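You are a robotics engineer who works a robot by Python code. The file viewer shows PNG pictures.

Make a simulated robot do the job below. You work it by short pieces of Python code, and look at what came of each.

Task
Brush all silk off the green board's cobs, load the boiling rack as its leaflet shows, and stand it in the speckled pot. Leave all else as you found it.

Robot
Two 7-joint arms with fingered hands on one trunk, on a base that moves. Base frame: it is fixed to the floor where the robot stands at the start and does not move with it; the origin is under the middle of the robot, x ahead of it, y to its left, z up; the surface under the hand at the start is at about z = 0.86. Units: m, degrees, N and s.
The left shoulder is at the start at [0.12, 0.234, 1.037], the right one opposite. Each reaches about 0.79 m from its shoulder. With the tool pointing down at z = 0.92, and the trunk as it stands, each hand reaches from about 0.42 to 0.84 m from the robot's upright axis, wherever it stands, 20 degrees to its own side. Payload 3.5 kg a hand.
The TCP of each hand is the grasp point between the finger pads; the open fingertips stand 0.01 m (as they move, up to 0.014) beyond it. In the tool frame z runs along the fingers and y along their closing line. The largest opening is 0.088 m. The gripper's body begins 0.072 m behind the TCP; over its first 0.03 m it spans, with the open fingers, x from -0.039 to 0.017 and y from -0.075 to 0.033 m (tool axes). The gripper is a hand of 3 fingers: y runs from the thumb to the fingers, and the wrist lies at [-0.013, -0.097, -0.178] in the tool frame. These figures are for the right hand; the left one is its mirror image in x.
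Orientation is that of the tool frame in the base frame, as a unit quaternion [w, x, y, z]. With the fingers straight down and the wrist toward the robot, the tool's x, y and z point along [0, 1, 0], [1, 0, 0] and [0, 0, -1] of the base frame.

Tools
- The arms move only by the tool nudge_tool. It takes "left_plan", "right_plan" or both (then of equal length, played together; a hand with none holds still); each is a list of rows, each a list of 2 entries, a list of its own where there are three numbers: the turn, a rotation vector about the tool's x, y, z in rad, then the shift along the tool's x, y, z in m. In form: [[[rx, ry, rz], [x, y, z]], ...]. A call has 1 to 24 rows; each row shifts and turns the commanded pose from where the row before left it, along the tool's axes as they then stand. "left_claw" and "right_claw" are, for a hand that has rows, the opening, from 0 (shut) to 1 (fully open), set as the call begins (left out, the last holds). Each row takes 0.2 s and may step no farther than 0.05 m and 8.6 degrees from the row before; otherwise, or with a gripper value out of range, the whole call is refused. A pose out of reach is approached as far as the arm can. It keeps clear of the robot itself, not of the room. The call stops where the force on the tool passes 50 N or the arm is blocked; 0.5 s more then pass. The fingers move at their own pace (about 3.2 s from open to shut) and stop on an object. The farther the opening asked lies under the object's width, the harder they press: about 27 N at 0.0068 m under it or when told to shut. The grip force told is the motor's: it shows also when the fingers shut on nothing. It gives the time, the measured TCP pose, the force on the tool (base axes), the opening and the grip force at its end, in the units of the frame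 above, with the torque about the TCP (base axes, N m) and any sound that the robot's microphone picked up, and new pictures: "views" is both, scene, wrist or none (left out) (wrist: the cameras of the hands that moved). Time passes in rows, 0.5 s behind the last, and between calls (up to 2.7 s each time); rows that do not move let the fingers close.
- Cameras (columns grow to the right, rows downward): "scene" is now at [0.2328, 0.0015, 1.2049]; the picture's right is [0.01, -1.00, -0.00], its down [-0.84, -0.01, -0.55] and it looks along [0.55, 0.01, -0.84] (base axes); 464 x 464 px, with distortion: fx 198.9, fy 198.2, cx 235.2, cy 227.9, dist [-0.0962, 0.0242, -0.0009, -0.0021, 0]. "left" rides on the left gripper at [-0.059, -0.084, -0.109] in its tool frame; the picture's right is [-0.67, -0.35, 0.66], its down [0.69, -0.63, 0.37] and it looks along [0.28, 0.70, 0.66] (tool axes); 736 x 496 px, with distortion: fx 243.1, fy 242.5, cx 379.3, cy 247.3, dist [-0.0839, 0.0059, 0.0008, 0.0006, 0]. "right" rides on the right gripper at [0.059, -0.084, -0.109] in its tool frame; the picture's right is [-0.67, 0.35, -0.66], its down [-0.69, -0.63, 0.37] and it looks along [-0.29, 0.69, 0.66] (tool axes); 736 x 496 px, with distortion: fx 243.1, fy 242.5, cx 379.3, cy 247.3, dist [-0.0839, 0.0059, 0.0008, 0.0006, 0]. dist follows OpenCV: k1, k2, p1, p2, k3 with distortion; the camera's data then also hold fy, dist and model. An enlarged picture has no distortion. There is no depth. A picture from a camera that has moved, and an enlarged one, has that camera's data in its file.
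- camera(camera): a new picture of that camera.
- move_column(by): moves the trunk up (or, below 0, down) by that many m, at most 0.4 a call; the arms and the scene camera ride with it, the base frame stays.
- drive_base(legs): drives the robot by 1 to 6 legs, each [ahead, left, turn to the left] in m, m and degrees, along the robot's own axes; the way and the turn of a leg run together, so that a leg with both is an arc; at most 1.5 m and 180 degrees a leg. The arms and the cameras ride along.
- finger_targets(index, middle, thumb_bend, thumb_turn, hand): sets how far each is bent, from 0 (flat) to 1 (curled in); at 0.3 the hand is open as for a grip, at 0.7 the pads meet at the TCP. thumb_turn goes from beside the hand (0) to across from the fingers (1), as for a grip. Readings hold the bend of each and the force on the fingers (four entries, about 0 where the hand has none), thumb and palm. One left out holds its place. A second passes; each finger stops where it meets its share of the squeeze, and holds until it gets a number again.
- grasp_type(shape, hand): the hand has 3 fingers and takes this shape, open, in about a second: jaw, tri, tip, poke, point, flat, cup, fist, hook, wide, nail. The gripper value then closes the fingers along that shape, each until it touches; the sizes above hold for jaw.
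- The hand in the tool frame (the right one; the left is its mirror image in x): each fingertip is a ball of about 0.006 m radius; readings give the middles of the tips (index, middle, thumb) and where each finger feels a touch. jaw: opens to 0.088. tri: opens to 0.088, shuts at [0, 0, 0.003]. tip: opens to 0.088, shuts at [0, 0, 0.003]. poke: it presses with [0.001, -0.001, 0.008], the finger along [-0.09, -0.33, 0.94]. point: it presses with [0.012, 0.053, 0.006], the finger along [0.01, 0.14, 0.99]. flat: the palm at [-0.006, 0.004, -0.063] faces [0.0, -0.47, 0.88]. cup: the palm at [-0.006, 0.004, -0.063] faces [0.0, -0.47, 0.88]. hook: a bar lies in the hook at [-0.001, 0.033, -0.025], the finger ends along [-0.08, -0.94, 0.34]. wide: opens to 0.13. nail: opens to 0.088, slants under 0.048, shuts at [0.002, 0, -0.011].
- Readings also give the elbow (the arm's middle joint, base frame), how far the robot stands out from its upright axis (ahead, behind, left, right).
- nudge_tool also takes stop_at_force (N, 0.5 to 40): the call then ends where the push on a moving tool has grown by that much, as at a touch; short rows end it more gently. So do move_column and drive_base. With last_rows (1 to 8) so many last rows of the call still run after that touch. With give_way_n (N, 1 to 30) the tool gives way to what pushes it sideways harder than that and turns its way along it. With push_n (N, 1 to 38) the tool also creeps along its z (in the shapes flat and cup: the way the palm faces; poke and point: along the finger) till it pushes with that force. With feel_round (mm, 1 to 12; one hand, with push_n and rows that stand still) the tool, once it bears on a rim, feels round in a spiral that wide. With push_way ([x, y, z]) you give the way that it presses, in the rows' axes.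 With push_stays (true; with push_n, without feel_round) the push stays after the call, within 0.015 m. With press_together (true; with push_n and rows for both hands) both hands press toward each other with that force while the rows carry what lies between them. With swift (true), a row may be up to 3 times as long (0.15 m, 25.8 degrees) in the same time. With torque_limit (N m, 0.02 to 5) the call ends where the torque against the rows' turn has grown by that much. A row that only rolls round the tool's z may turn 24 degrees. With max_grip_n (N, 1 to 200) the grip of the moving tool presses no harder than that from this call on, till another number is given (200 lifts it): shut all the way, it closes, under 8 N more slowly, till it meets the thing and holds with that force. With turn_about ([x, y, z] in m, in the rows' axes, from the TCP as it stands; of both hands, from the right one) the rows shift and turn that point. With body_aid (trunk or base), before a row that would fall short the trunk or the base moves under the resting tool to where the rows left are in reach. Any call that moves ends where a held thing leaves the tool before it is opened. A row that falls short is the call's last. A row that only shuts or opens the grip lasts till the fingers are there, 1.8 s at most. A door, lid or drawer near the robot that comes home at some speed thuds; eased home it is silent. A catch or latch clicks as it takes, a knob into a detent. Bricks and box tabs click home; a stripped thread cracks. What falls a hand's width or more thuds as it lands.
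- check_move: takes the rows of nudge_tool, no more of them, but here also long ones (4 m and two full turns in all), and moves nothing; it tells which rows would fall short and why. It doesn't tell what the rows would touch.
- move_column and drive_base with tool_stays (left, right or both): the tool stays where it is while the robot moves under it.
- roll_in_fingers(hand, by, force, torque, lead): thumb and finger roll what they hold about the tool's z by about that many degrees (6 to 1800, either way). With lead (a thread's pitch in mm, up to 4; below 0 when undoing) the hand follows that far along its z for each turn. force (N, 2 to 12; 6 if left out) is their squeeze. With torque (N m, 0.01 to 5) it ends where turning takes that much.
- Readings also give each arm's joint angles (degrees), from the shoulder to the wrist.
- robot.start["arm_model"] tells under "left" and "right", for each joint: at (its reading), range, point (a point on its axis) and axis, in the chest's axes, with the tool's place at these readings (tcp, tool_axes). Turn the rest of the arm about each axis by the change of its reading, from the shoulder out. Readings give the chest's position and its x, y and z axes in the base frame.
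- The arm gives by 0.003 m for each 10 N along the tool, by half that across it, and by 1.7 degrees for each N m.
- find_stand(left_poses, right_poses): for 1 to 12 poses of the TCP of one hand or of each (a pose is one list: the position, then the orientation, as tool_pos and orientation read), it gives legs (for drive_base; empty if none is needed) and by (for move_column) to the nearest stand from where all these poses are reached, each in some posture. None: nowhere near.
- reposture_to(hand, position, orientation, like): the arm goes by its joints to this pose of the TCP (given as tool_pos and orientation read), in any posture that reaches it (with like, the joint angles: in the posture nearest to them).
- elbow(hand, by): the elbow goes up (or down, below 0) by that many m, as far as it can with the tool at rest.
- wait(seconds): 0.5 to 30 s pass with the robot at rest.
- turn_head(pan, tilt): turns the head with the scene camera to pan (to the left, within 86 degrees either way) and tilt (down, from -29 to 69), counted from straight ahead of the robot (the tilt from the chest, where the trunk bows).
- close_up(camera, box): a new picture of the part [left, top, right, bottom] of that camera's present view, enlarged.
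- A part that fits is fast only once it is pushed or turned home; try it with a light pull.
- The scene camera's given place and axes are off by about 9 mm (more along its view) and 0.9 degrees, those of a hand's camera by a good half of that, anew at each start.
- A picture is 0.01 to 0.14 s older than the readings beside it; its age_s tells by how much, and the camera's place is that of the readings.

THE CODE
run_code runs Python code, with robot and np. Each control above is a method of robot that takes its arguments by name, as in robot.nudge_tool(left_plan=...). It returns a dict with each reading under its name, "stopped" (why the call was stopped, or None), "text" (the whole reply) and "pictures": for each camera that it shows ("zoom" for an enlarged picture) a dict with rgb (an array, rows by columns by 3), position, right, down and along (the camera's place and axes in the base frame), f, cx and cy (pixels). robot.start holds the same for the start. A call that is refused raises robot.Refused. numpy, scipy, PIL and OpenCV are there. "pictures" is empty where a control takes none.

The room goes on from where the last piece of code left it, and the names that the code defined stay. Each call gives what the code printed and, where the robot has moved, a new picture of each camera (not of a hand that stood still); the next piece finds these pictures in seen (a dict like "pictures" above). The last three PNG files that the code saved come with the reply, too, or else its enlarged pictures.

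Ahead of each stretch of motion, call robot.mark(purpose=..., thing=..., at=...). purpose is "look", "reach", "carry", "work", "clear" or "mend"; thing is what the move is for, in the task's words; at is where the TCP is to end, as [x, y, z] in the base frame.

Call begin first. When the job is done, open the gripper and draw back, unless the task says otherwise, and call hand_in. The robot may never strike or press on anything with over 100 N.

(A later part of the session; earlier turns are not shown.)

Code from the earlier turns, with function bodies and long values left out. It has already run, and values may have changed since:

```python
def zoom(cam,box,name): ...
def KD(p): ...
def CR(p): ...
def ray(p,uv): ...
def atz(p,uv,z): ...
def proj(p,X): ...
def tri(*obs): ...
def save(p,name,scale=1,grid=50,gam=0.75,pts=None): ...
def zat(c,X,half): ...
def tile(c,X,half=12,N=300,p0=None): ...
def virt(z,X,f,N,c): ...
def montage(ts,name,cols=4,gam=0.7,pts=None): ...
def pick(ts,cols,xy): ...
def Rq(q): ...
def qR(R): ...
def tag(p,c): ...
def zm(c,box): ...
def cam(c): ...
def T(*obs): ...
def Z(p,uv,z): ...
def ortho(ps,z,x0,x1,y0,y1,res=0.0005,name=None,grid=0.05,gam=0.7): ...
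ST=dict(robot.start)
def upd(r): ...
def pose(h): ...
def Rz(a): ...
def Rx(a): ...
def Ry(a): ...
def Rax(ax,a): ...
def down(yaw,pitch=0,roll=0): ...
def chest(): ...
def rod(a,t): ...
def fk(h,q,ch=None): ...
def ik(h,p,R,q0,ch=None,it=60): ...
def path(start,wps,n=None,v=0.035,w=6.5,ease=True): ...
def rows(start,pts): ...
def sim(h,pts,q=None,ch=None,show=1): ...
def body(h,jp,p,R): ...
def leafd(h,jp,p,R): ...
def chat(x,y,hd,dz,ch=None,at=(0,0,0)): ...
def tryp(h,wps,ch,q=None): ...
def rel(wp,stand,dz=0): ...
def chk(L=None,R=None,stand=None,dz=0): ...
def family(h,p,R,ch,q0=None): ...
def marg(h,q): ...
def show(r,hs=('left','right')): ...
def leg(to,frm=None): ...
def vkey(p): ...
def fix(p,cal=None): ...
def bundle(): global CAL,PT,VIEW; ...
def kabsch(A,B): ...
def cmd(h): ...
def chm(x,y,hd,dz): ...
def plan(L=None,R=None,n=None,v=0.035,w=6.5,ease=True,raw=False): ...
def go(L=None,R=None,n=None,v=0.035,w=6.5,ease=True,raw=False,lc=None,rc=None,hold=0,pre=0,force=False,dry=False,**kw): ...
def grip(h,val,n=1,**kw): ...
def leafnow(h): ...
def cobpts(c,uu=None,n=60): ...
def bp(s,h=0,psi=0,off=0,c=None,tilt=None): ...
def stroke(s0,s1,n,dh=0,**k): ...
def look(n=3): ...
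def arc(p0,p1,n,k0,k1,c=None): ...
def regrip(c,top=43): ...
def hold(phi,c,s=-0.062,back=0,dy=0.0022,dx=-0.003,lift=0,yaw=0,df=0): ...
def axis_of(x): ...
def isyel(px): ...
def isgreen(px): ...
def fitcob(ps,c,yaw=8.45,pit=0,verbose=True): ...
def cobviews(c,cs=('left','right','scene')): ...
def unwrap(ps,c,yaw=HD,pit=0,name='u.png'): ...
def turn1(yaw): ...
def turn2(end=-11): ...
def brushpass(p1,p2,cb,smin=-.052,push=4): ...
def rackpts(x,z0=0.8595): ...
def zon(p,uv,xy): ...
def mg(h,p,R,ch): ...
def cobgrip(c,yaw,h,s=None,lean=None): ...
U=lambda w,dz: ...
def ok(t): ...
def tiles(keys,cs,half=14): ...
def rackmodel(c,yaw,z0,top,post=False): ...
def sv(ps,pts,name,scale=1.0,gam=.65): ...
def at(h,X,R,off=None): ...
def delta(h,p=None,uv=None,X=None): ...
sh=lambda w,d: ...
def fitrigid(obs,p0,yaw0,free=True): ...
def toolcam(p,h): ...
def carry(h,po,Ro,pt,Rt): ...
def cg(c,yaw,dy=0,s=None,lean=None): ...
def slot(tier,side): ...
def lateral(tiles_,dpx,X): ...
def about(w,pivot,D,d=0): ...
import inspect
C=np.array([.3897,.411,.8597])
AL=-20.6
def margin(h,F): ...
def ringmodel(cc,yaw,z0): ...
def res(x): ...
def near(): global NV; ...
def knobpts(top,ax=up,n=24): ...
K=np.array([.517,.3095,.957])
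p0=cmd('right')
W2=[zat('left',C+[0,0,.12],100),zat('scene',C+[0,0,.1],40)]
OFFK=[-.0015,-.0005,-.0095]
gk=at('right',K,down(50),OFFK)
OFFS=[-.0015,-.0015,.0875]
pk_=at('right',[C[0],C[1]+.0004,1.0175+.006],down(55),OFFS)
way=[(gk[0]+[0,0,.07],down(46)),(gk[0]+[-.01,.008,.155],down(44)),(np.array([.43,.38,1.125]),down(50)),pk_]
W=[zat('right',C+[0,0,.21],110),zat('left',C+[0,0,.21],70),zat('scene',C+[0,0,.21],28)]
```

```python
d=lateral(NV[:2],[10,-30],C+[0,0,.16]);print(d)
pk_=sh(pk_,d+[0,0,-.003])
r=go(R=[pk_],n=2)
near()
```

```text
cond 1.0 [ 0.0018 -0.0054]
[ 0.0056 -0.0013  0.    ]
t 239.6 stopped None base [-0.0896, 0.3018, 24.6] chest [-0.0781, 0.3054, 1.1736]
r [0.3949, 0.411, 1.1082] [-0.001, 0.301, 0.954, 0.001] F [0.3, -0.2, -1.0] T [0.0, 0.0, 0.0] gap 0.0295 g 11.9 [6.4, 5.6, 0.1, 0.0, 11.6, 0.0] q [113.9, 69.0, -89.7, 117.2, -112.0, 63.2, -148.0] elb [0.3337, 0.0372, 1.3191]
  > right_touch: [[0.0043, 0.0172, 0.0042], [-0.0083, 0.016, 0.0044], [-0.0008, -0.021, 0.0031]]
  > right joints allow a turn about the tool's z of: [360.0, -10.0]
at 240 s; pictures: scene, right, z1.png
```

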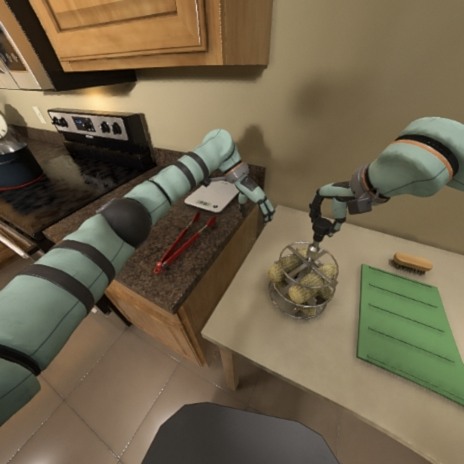

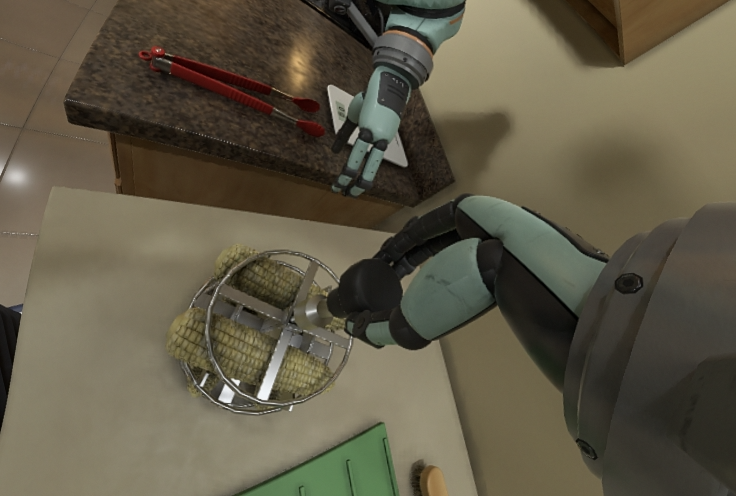

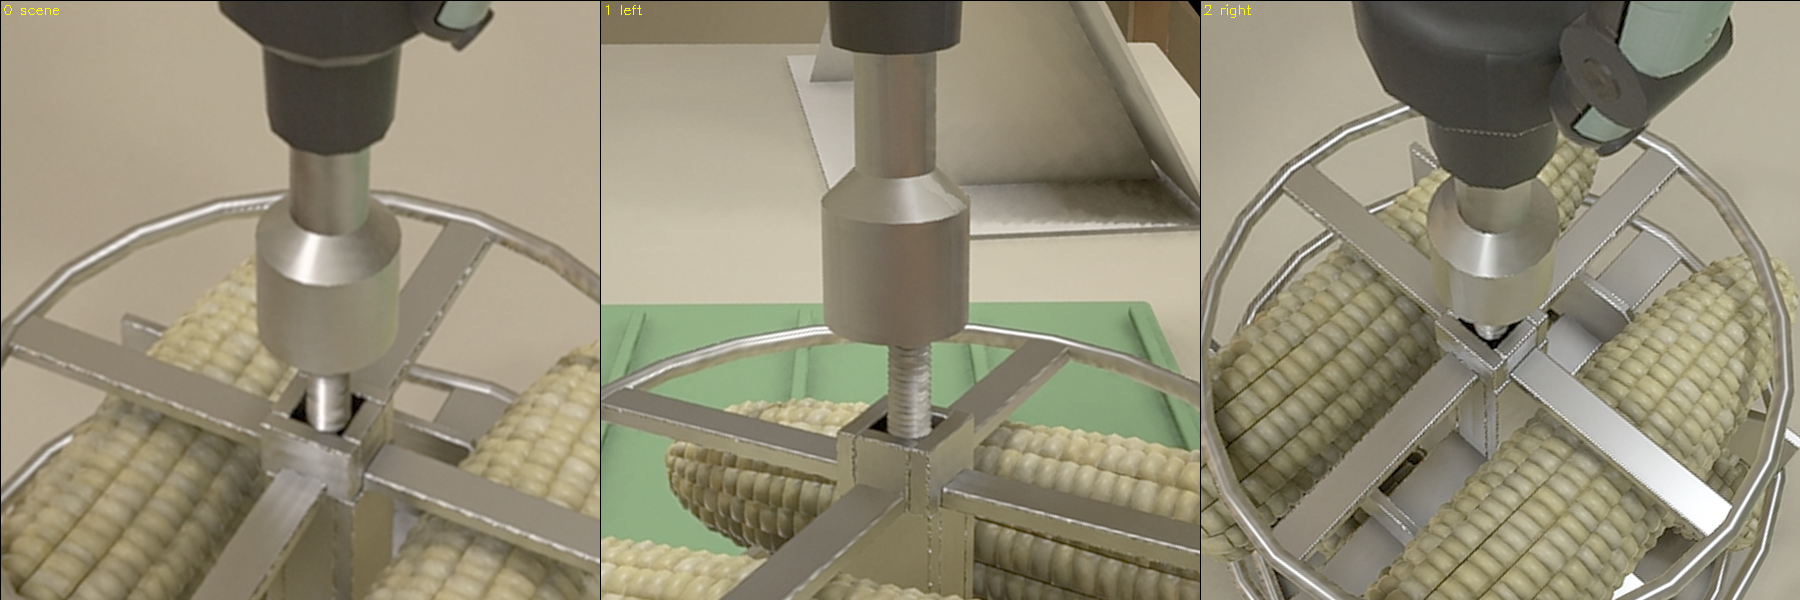

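```python
d=lateral(NV[:2],[1,9],C+[0,0,.16]);print(d)
pk_=sh(pk_,d)
r=go(R=[U(pk_,-z) for z in (.001,.002,.0035,.005)],raw=True,stop_at_force=2)
near()
```

```text
cond 1.0 [0.0002 0.0016]
[-0.0016 -0.0003  0.    ]
t 241.1 stopped stopped in row 4 (right hand): the force on the tool changed by as much as was asked; the commanded pose now lies on the row's line, as far along as the tool got base [-0.0896, 0.3018, 24.6] chest [-0.0782, 0.3054, 1.1736]
r [0.3924, 0.4134, 1.1055] [-0.002, 0.301, 0.953, 0.002] F [0.1, 0.3, -1.3] T [-0.03, 0.0, -0.01] gap 0.0295 g 11.5 [6.2, 4.9, 0.1, 0.1, 11.4, 0.0] q [113.7, 68.7, -89.8, 117.4, -112.4, 63.1, -147.5] elb [0.3355, 0.0365, 1.3192]
  > right_touch: [[0.0041, 0.017, 0.0047], [-0.0079, 0.0155, 0.0039], [0.0004, -0.0212, 0.003]]
  > right joints allow a turn about the tool's z of: [360.0, -10.0]
  > stopped in row 4 (right hand): the force on the tool changed by as much as was asked; the commanded pose now lies on the row's line, as far along as the tool got
at 241 s; pictures: scene, z1.png
```

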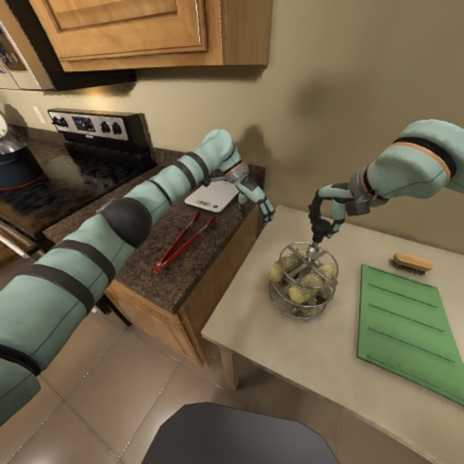

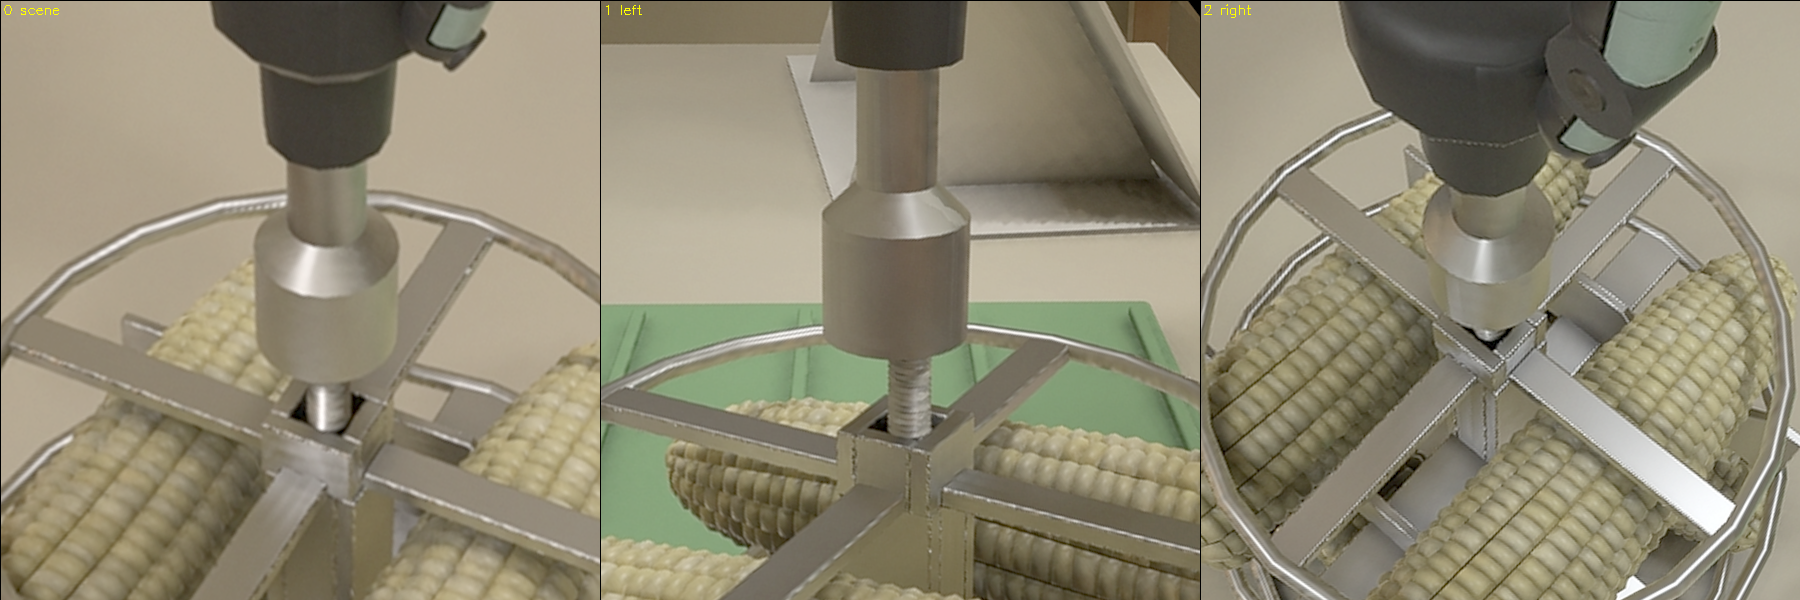

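```python
d=lateral(NV[:2],[3,11],C+[0,0,.16]);print(d,cmd('right')[0])
P,R=pose('right')
def step(h,ds,**kw):
    R=pose(h)[1]
    return show(robot.nudge_tool(**{h+'_plan':[[[0,0,0],[float(v) for v in R.T@np.array(d_,float)]] for d_ in ds]},**kw),[h])
r=step('right',[d+[0,0,.0003]])
near()
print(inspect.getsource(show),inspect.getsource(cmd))
```

```text
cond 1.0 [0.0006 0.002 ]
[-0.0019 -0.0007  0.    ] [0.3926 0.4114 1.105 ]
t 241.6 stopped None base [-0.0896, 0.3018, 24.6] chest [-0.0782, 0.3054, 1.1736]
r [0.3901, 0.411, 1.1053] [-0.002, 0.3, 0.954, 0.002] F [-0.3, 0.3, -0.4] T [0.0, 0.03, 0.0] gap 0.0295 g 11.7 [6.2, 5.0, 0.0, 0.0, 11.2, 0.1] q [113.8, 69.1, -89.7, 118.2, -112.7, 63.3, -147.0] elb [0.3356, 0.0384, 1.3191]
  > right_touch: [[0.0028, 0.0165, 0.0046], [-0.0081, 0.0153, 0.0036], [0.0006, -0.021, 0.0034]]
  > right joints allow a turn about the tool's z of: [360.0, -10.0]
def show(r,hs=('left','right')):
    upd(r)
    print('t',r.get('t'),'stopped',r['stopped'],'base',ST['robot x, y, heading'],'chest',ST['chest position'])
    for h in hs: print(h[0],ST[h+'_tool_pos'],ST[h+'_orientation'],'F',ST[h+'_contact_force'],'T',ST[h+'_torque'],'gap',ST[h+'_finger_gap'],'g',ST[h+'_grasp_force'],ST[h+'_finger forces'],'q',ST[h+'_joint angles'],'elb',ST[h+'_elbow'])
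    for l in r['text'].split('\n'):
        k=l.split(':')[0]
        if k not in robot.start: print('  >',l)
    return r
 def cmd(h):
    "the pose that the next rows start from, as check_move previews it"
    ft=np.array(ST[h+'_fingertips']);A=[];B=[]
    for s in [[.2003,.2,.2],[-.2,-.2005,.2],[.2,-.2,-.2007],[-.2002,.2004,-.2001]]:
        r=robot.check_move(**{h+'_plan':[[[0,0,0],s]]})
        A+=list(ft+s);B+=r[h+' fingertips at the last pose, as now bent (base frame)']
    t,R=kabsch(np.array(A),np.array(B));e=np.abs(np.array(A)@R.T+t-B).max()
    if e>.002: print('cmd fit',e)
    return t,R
at 242 s; pictures: scene, right, z1.png
```

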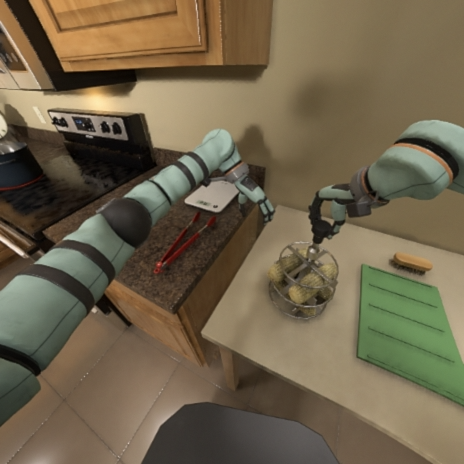

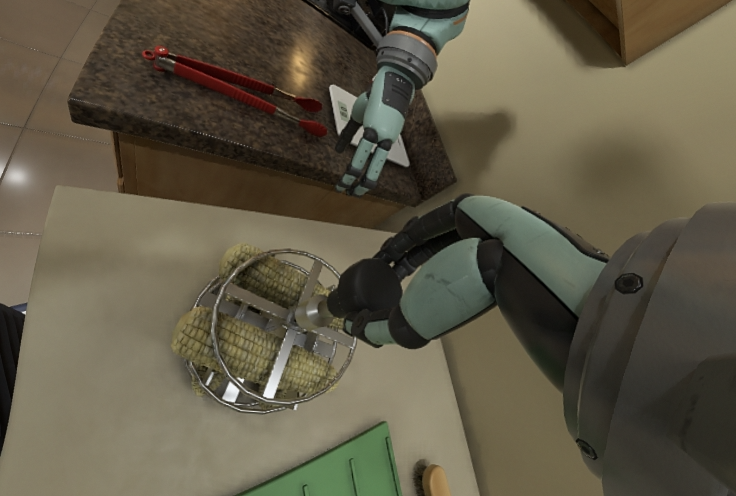

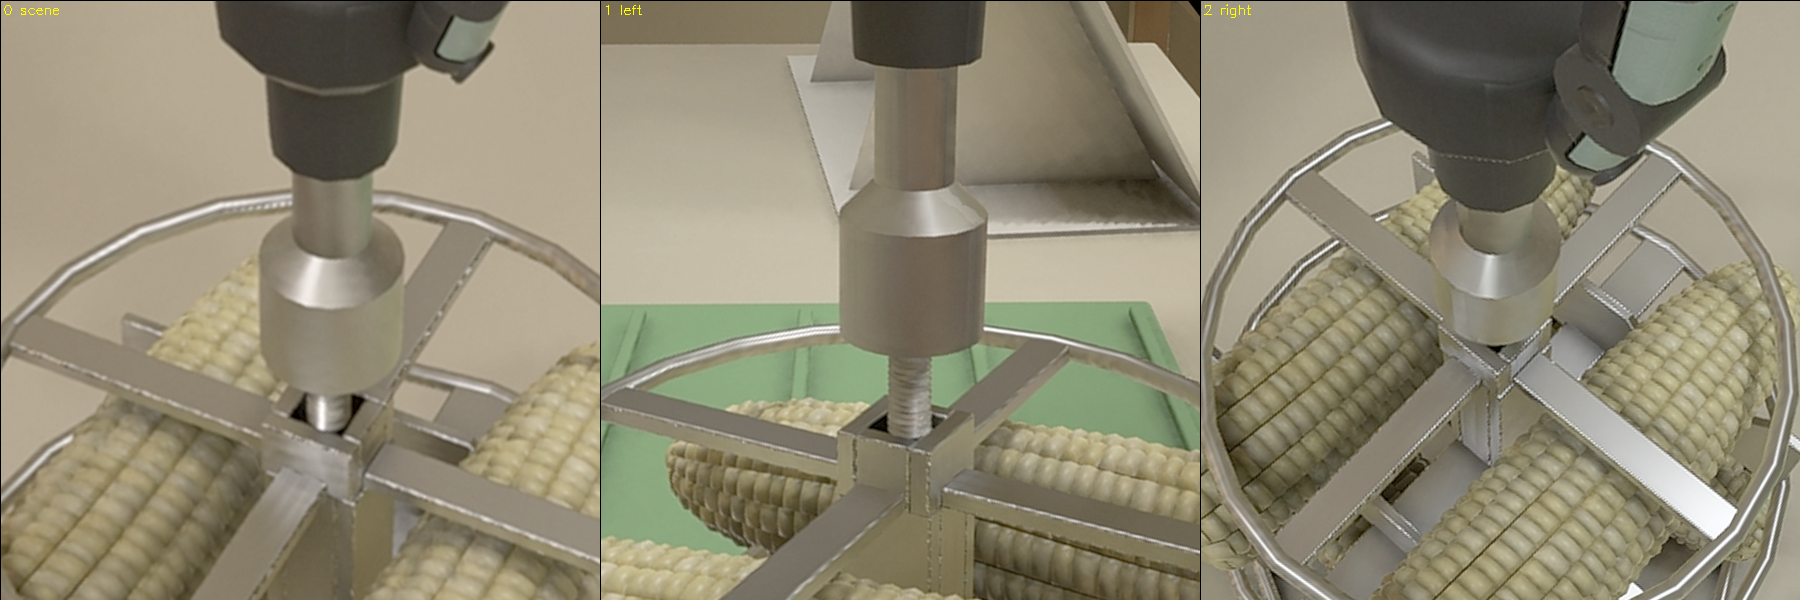

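```python
r=step('right',[[0,0,-.001]]*4+[[0,0,-.0015]]*8,stop_at_force=2.5)
near()
```

```text
t 244.7 stopped stopped in row 12 (right hand): the force on the tool changed by as much as was asked; the commanded pose now lies on the row's line, as far along as the tool got base [-0.0896, 0.3018, 24.6] chest [-0.0782, 0.3054, 1.1736]
r [0.3913, 0.4129, 1.0925] [-0.001, 0.302, 0.953, 0.001] F [0.2, -0.1, -0.6] T [-0.01, 0.04, -0.01] gap 0.03 g 12.0 [6.4, 5.3, 0.0, 0.0, 12.0, 0.1] q [112.3, 68.6, -90.3, 118.6, -114.8, 62.1, -145.3] elb [0.3386, 0.038, 1.3123]
  > right_touch: [[0.0042, 0.0172, 0.0034], [-0.0088, 0.0152, 0.0044], [-0.0003, -0.0208, 0.0031]]
  > right joints allow a turn about the tool's z of: [360.0, -10.0]
  > stopped in row 12 (right hand): the force on the tool changed by as much as was asked; the commanded pose now lies on the row's line, as far along as the tool got
at 245 s; pictures: scene, right, z1.png
```

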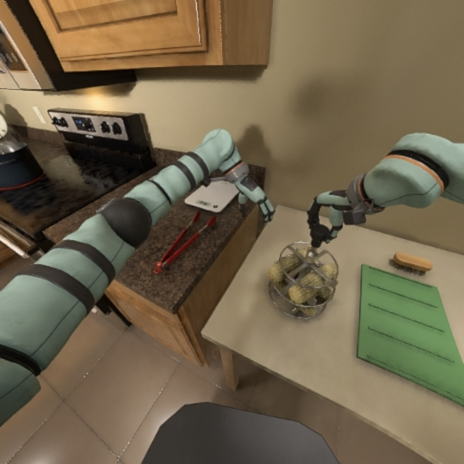

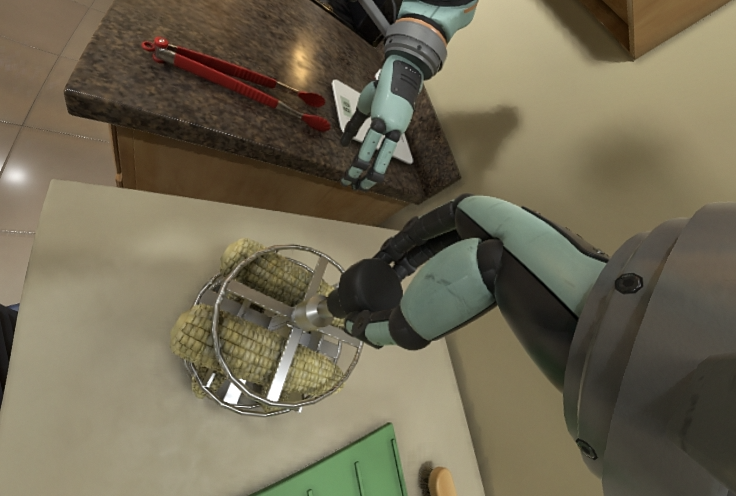

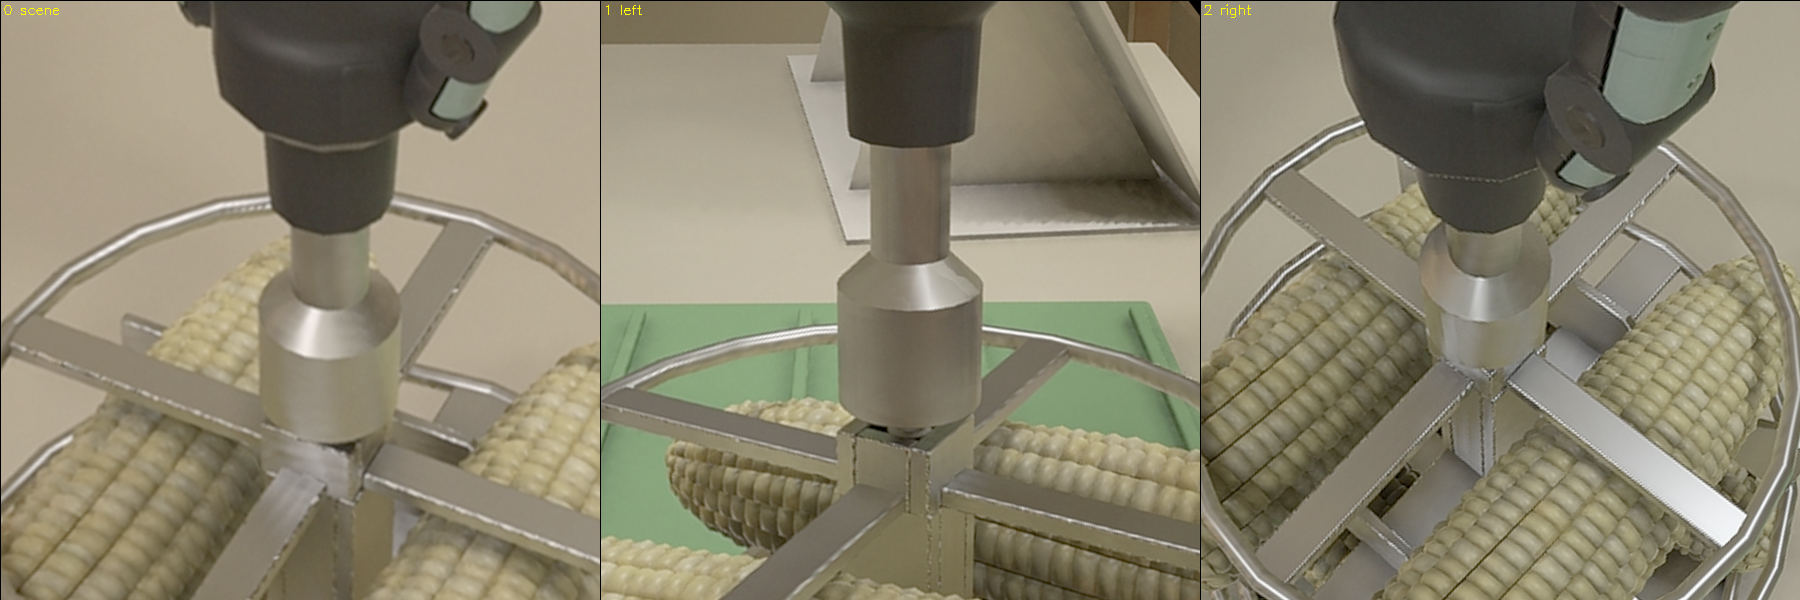

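```python
robot.mark(purpose='work',thing='knob',at=[.391,.412,1.088])
NV0=list(NV)
def roll(degs,**kw):
    pl=[[[0,0,float(np.radians(d_))],[0,0,0]] for d_ in degs]
    t=robot.check_move(right_plan=pl)['text']
    if 'every row is in reach' not in t: print(t);raise RuntimeError
    r=show(robot.nudge_tool(right_plan=pl,**kw),['right'])
    R=pose('right')[1];print('yaw',np.degrees(np.arctan2(R[1,1],R[0,1])).round(1));return r
TA=[0.0002,-.0017,0]
try:
    r=roll([0,0,5,10]+[13]*12+[6,3],push_n=3,torque_limit=.15,turn_about=TA)
except robot.Refused as e: print('refused',e)
near()
```

```text
t 248.8 stopped None base [-0.0896, 0.3018, 24.6] chest [-0.079, 0.3063, 1.1742]
r [0.3879, 0.41, 1.091] [0.002, 0.953, -0.302, 0.0] F [1.1, 0.2, 3.1] T [0.06, -0.06, 0.04] gap 0.0306 g 11.8 [6.7, 5.5, 0.0, 0.0, 12.2, 0.0] q [118.2, 32.1, -103.9, 65.0, -107.1, 151.4, -42.7] elb [0.3263, 0.2302, 1.3099]
  > right_touch: [[0.0034, 0.017, 0.0035], [-0.0082, 0.0156, 0.0034], [0.0003, -0.0206, 0.0032]]
  > right joints allow a turn about the tool's z of: [180.0, -190.0]
yaw -125.2
at 249 s; pictures: scene, right, z1.png
```

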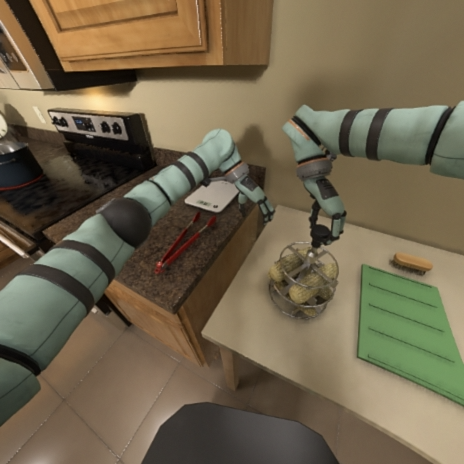

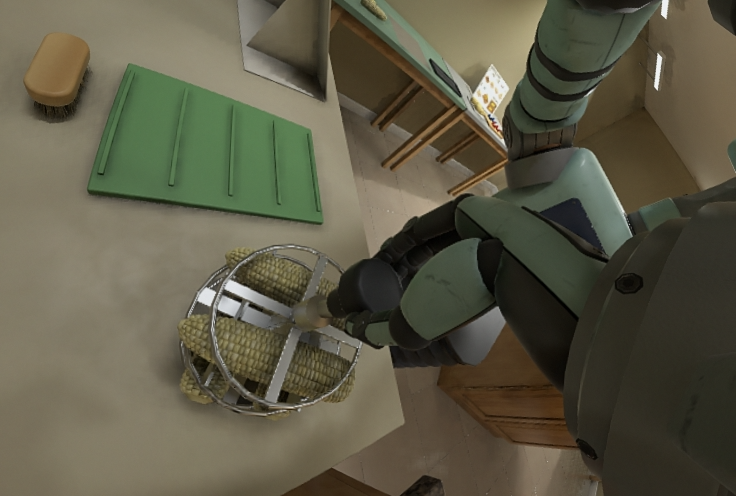

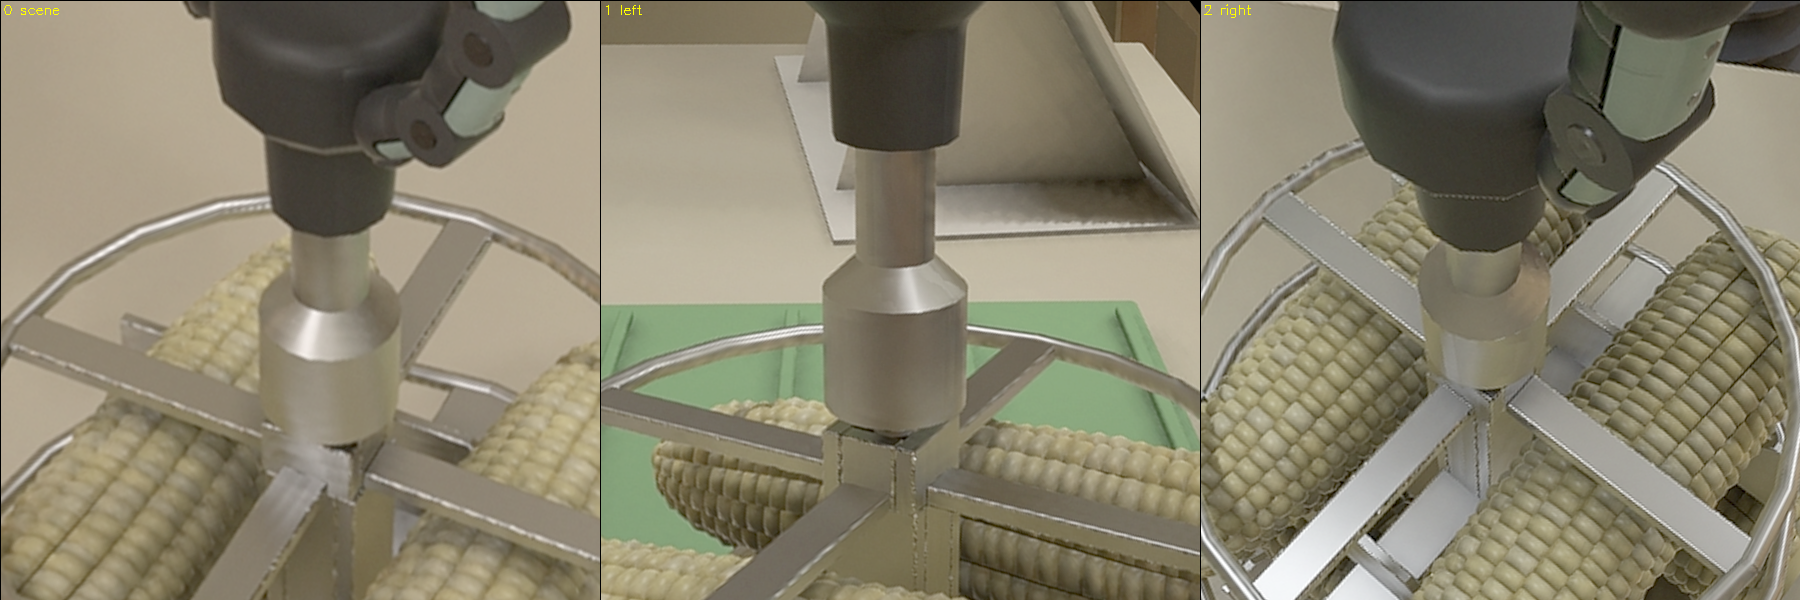

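```python
for e in (140,160,175):
    print(e,robot.check_move(right_plan=[[[0,0,float(np.radians(d_))],[0,0,0]] for d_ in [e/6]*6+[-(180+e)/14]*14])['text'].split('\n')[0])
P,R=pose('right')
_=sim('right',[(P,down(-125-d_)) for d_ in list(range(0,171,10))+list(range(160,-181,-10))],show=4)
def gapv(name='g.png'):
    t=tile('left',C+[0,0,.146],20,700);montage([('gap',t)],name,cols=1,gam=.6);print('mm/px',1000*np.linalg.norm(C+[0,0,.146]-t['position'])/t['f']);return t
G=[gapv()]
sv([zm('right',[320,0,560,200]),zm('right',[60,40,340,240])],np.zeros((1,3)),'a.png',1.3)
```

```text
140 every row is in reach
160 every row is in reach
175 every row is in reach
0 [0.388 0.41  1.091] [ 119.   30. -106.   61. -107.  152.  -46.] 0.0 elb [0.323 0.238 1.308] leaf 0.325
4 [0.388 0.41  1.091] [ 105.   38.  -83.   62. -101.  145.    3.] 0.0 elb [0.357 0.19  1.258] leaf 0.265
8 [0.388 0.41  1.091] [ 88.  47. -57.  77. -96. 120.  64.] 0.0 elb [0.374 0.123 1.201] leaf 0.18
12 [0.388 0.41  1.091] [  76.   54.  -42.   96. -102.   97.  118.] 0.0 elb [0.369 0.067 1.165] leaf 0.12
16 [0.388 0.41  1.091] [  72.   57.  -39.  113. -127.   93.  170.] 0.0 elb [0.364 0.045 1.156] leaf 0.102
20 [0.388 0.41  1.091] [  66.   46.  -26.  105. -128.  108.  138.] 0.0001 elb [0.362 0.077 1.109] leaf 0.127
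24 [0.388 0.41  1.091] [  76.   45.  -37.   86. -110.  118.   89.] 0.0 elb [0.371 0.107 1.147] leaf 0.154
28 [0.388 0.41  1.091] [  93.   41.  -61.   68. -106.  138.   33.] 0.0 elb [0.37  0.159 1.212] leaf 0.217
32 [0.388 0.41  1.091] [ 111.   34.  -93.   59. -110.  155.  -27.] 0.0 elb [0.343 0.218 1.28 ] leaf 0.298
36 [0.388 0.41  1.091] [ 121.   30. -106.   68. -114.  150.  -60.] 0.0 elb [0.316 0.241 1.32 ] leaf 0.332
40 [0.388 0.41  1.091] [ 125.   34. -104.   86. -120.  134.  -74.] 0.0 elb [0.313 0.22  1.345] leaf 0.33
44 [0.388 0.41  1.091] [ 125.   45. -100.  106. -127.  115.  -87.] 0.0 elb [0.322 0.169 1.355] leaf 0.304
48 [0.388 0.41  1.091] [ 121.   58.  -96.  119. -131.   91. -108.] 0.0 elb [0.334 0.096 1.341] leaf 0.248
52 [0.388 0.41  1.091] [ 112.   69.  -90.  120. -115.   62. -145.] 0.0002 elb [0.336 0.035 1.312] leaf 0.192
mm/px 0.06967246851076878
at 249 s; pictures: scene, g.png, a.png
```

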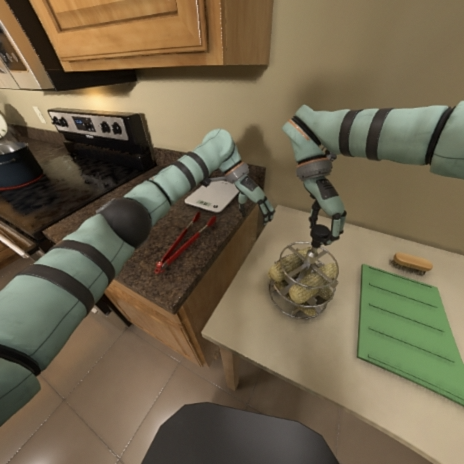

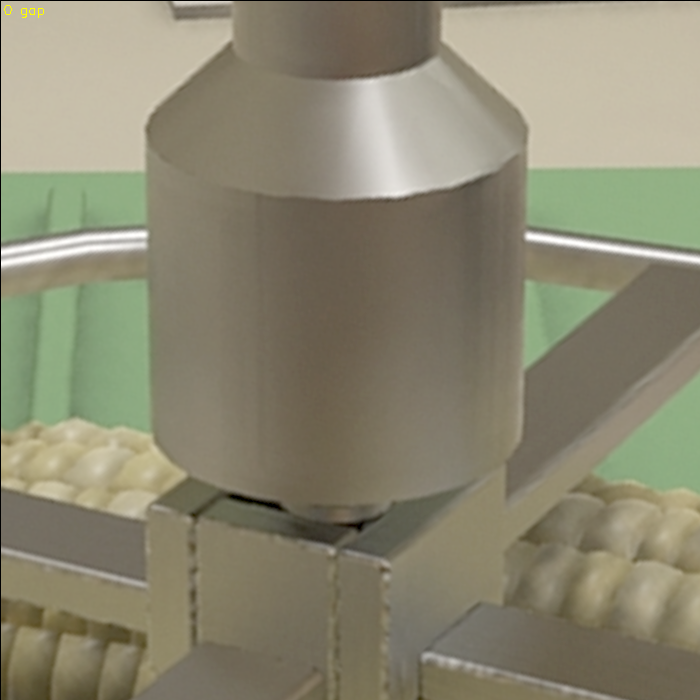

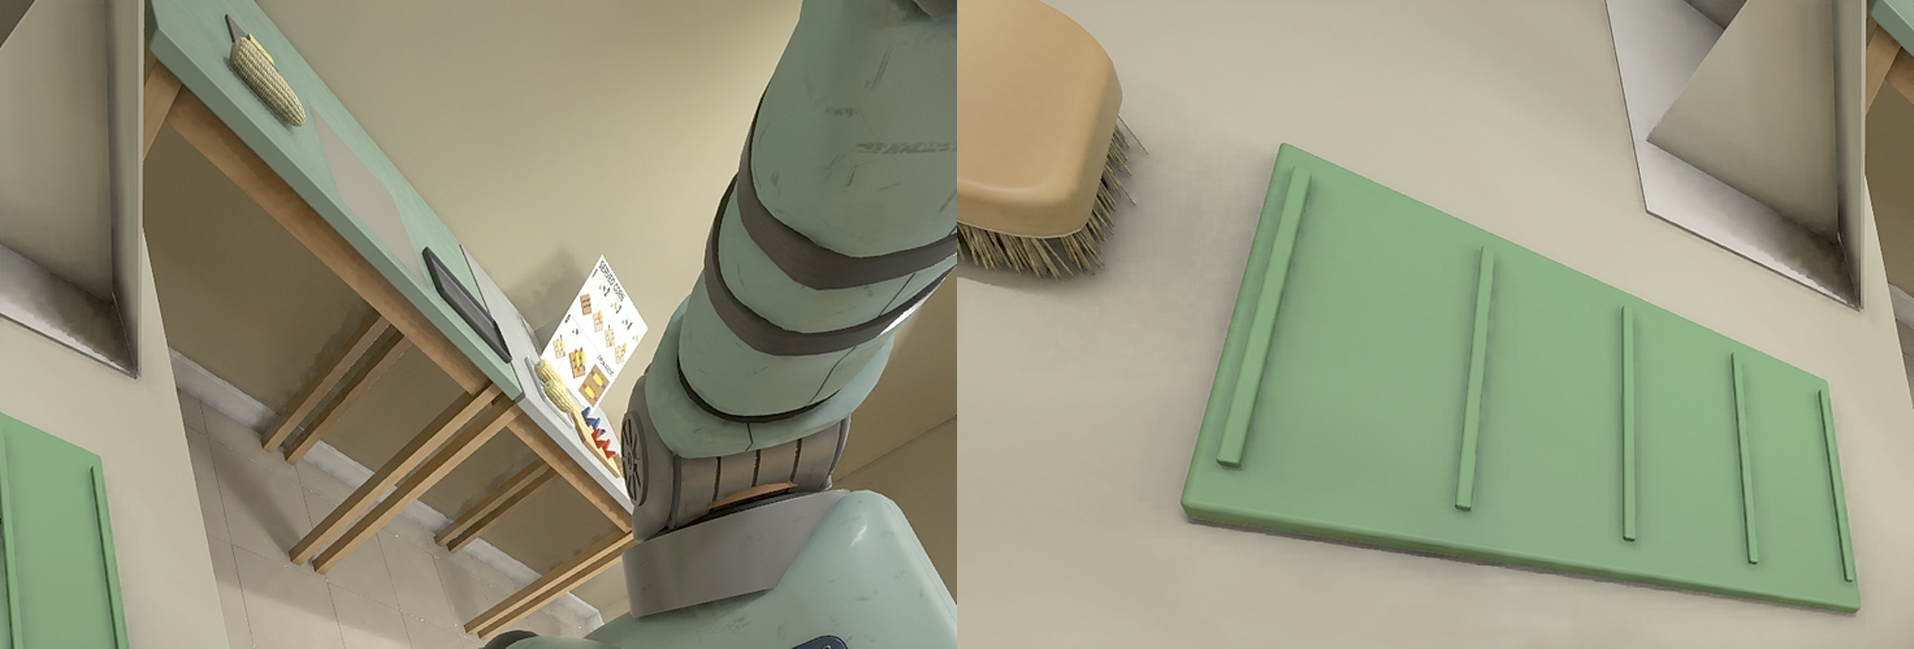

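```python
r=roll([6,12]+[15]*8+[8,4],push_n=2.5,torque_limit=.15,turn_about=TA)
G.append(gapv())
print(leafnow('right'))
```

```text
t 251.7 stopped None base [-0.0896, 0.3018, 24.6] chest [-0.0773, 0.3059, 1.1741]
r [0.3898, 0.4121, 1.091] [-0.001, 0.043, 0.999, -0.001] F [2.0, 1.5, 1.4] T [-0.03, 0.0, 0.04] gap 0.0301 g 11.9 [7.3, 6.0, 0.1, 0.1, 11.3, 0.1] q [76.2, 59.0, -44.4, 109.5, -114.9, 85.9, 160.5] elb [0.3626, 0.0437, 1.1773]
  > right_touch: [[0.0038, 0.0166, 0.0044], [-0.008, 0.0163, 0.0023], [0.0001, -0.0207, 0.0037]]
  > right joints allow a turn about the tool's z of: [10.0, -340.0]
yaw 85.1
mm/px 0.06971080917211014
0.104
at 252 s; pictures: scene, right, g.png
```

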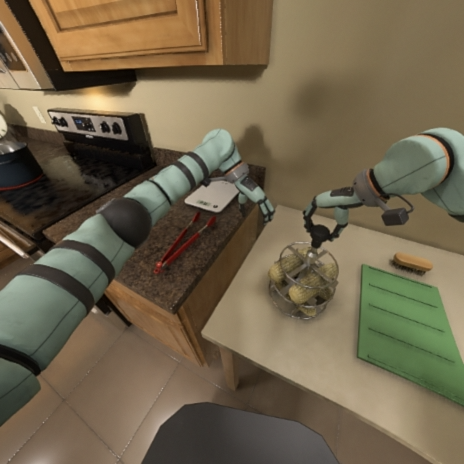

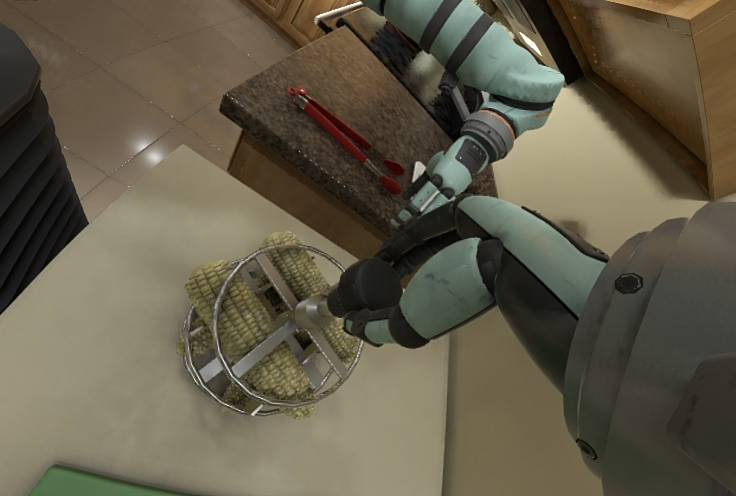

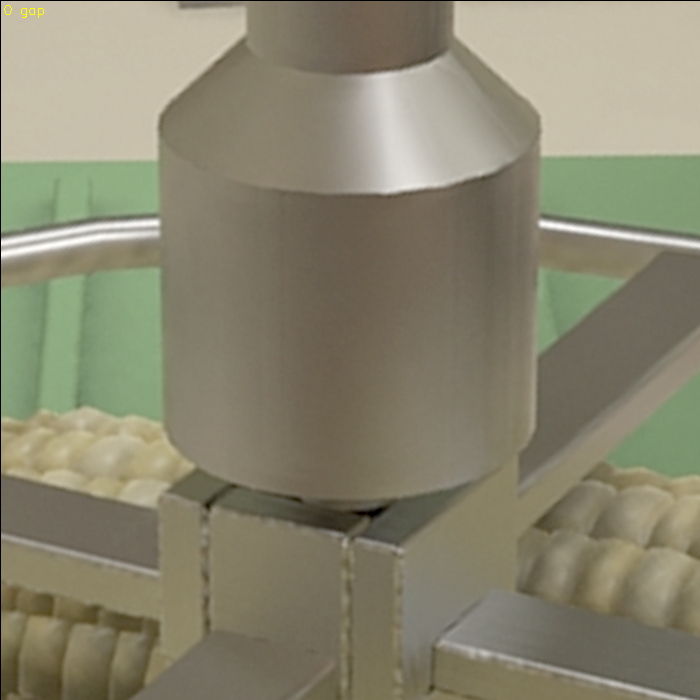

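```python
def back():
    return roll([0,0,0,-9,-18]+[-23.5]*12+[-17,-9],right_claw=.62,turn_about=TA)
r=back()
G.append(gapv())
P,R=cmd('right');print(P,(P+R@TA)[:2]-C[:2])
W=[zat('right',C+[0,0,.21],110),zat('left',C+[0,0,.21],70),zat('scene',C+[0,0,.21],28)]
sv(W,knobpts(np.r_[C[:2],1.004+.097]),'b.png',1.0)
```

```text
t 257.3 stopped None base [-0.0896, 0.3018, 24.6] chest [-0.0781, 0.3045, 1.1749]
r [0.3916, 0.4108, 1.0898] [0.0, 0.259, 0.966, -0.001] F [-0.7, 0.1, 0.4] T [0.04, 0.02, -0.01] gap 0.057 g 0.0 [0.0, 0.1, 0.0, 0.0, 0.0, 0.0] q [115.9, 69.0, -95.8, 117.9, -108.8, 55.6, -150.2] elb [0.3306, 0.0391, 1.325]
  > right joints allow a turn about the tool's z of: [340.0, -10.0]
yaw 60.0
mm/px 0.06964016463937044
[0.3908 0.4113 1.0898] [ 0.0001 -0.0011]
at 257 s; pictures: scene, right, g.png, b.png
```

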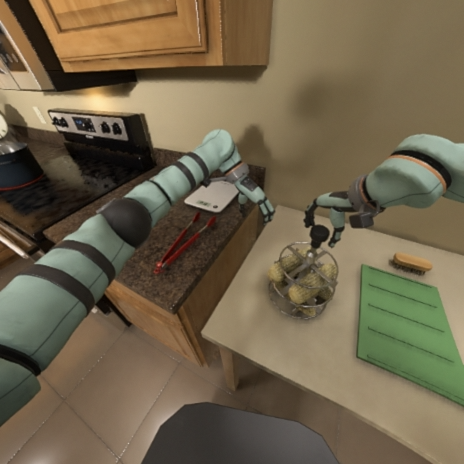

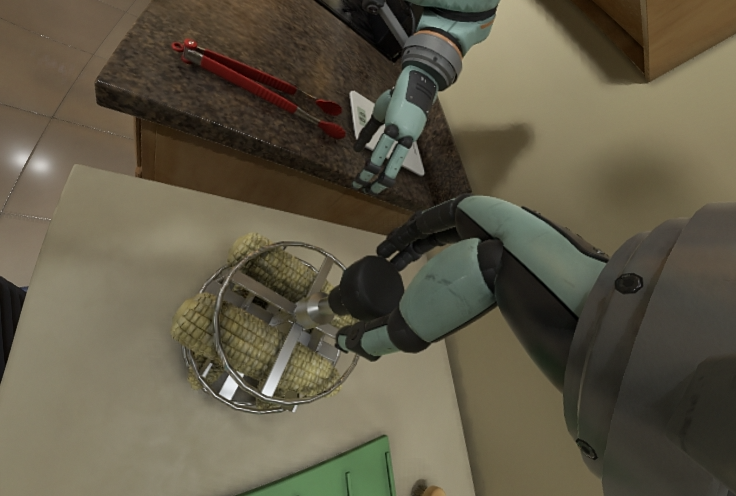

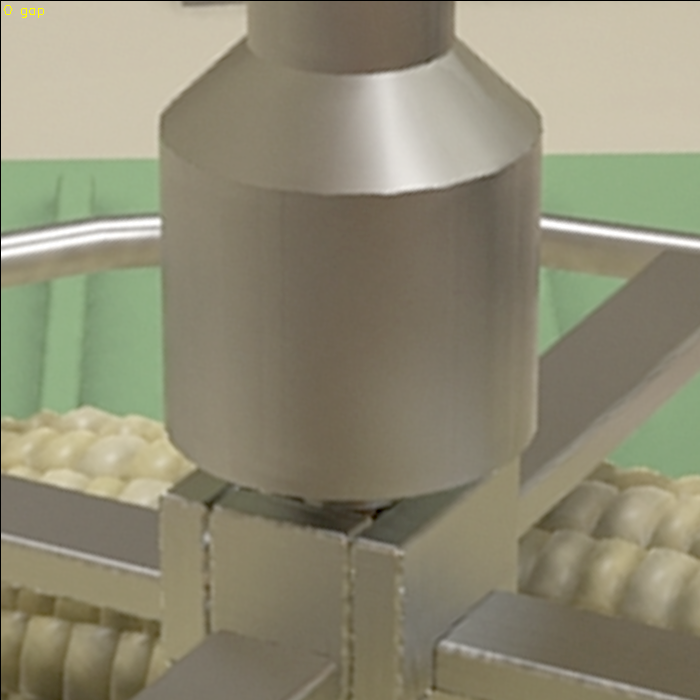

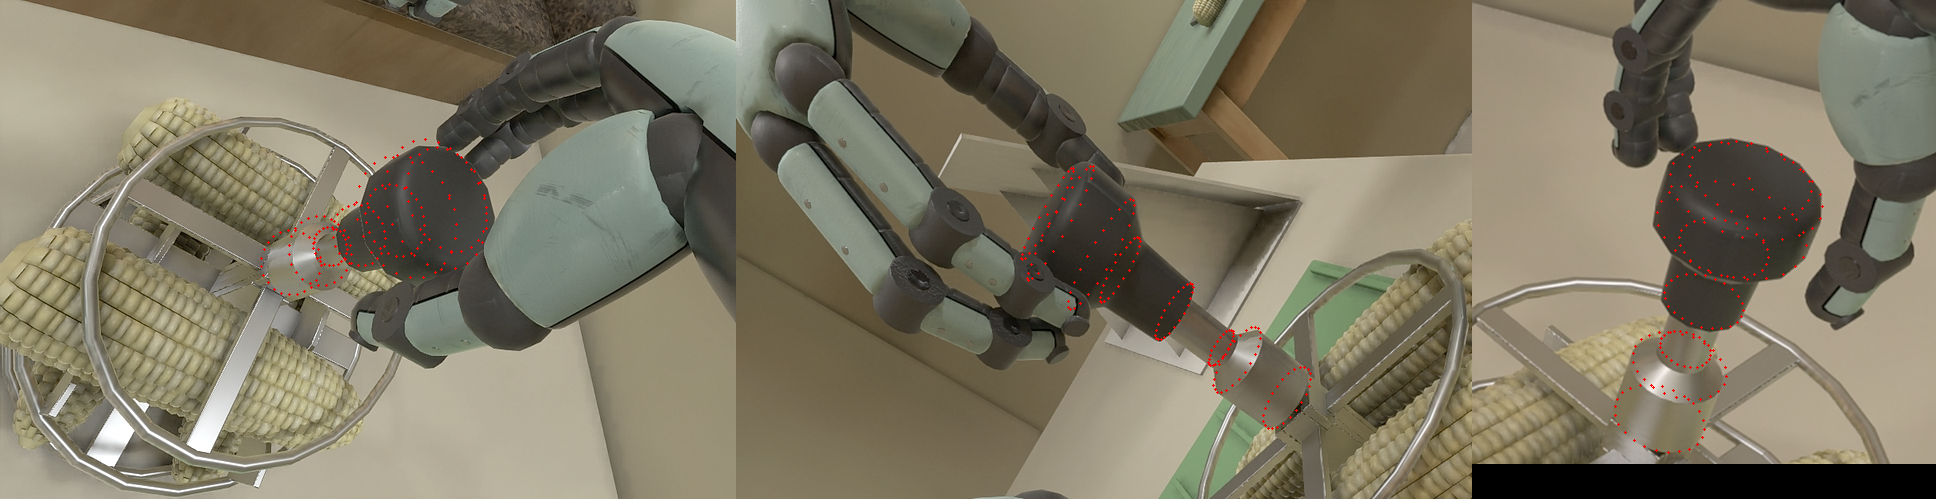

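```python
def stroke(tl=.15):
    grip('right',0,1)
    return roll([7,14]+[20]*15+[10,4],push_n=1,torque_limit=tl,turn_about=TA)
r=stroke()
G.append(gapv())
W2=[zat('left',C+[0,0,.12],100),zat('scene',C+[0,0,.1],40)]
sv(W2,ringmodel(C,AL,.9877),'b.png',1.0)
```

```text
t 259.2 stopped None base [-0.0896, 0.3018, 24.6] chest [-0.0779, 0.3047, 1.1749]
r [0.392, 0.411, 1.0899] [0.0, 0.261, 0.965, -0.001] F [1.1, 0.7, 0.8] T [0.0, -0.04, 0.0] gap 0.0311 g 9.0 [4.9, 3.3, 0.0, 0.1, 7.3, 0.1] q [115.9, 69.0, -95.8, 117.9, -108.8, 55.7, -150.2] elb [0.3306, 0.0391, 1.325]
  > left_mean force: [-0.05, 0.12, -0.03]
  > right_mean force: [0.44, 0.58, -0.03]
  > right_touch: [[0.0045, 0.0175, 0.0038], [-0.0061, 0.017, 0.0036], [0.0008, -0.0199, 0.0025]]
  > right joints allow a turn about the tool's z of: [340.0, -10.0]
t 263.4 stopped None base [-0.0896, 0.3018, 24.5] chest [-0.0777, 0.3046, 1.175]
r [0.3916, 0.4119, 1.0883] [-0.003, 0.045, 0.999, 0.0] F [2.5, 2.3, 2.2] T [0.01, -0.05, 0.03] gap 0.0313 g 12.5 [7.9, 5.8, 0.0, 0.1, 10.7, 0.1] q [90.5, 66.9, -65.8, 110.0, -99.7, 67.9, 165.8] elb [0.3563, 0.029, 1.241]
  > right_touch: [[0.0043, 0.0192, 0.0024], [-0.007, 0.0168, 0.0037], [0.001, -0.02, 0.0029]]
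  > right joints allow a turn about the tool's z of: [0.0, -340.0]
yaw 84.8
mm/px 0.0692339473234959
at 263 s; pictures: scene, right, g.png, b.png
```

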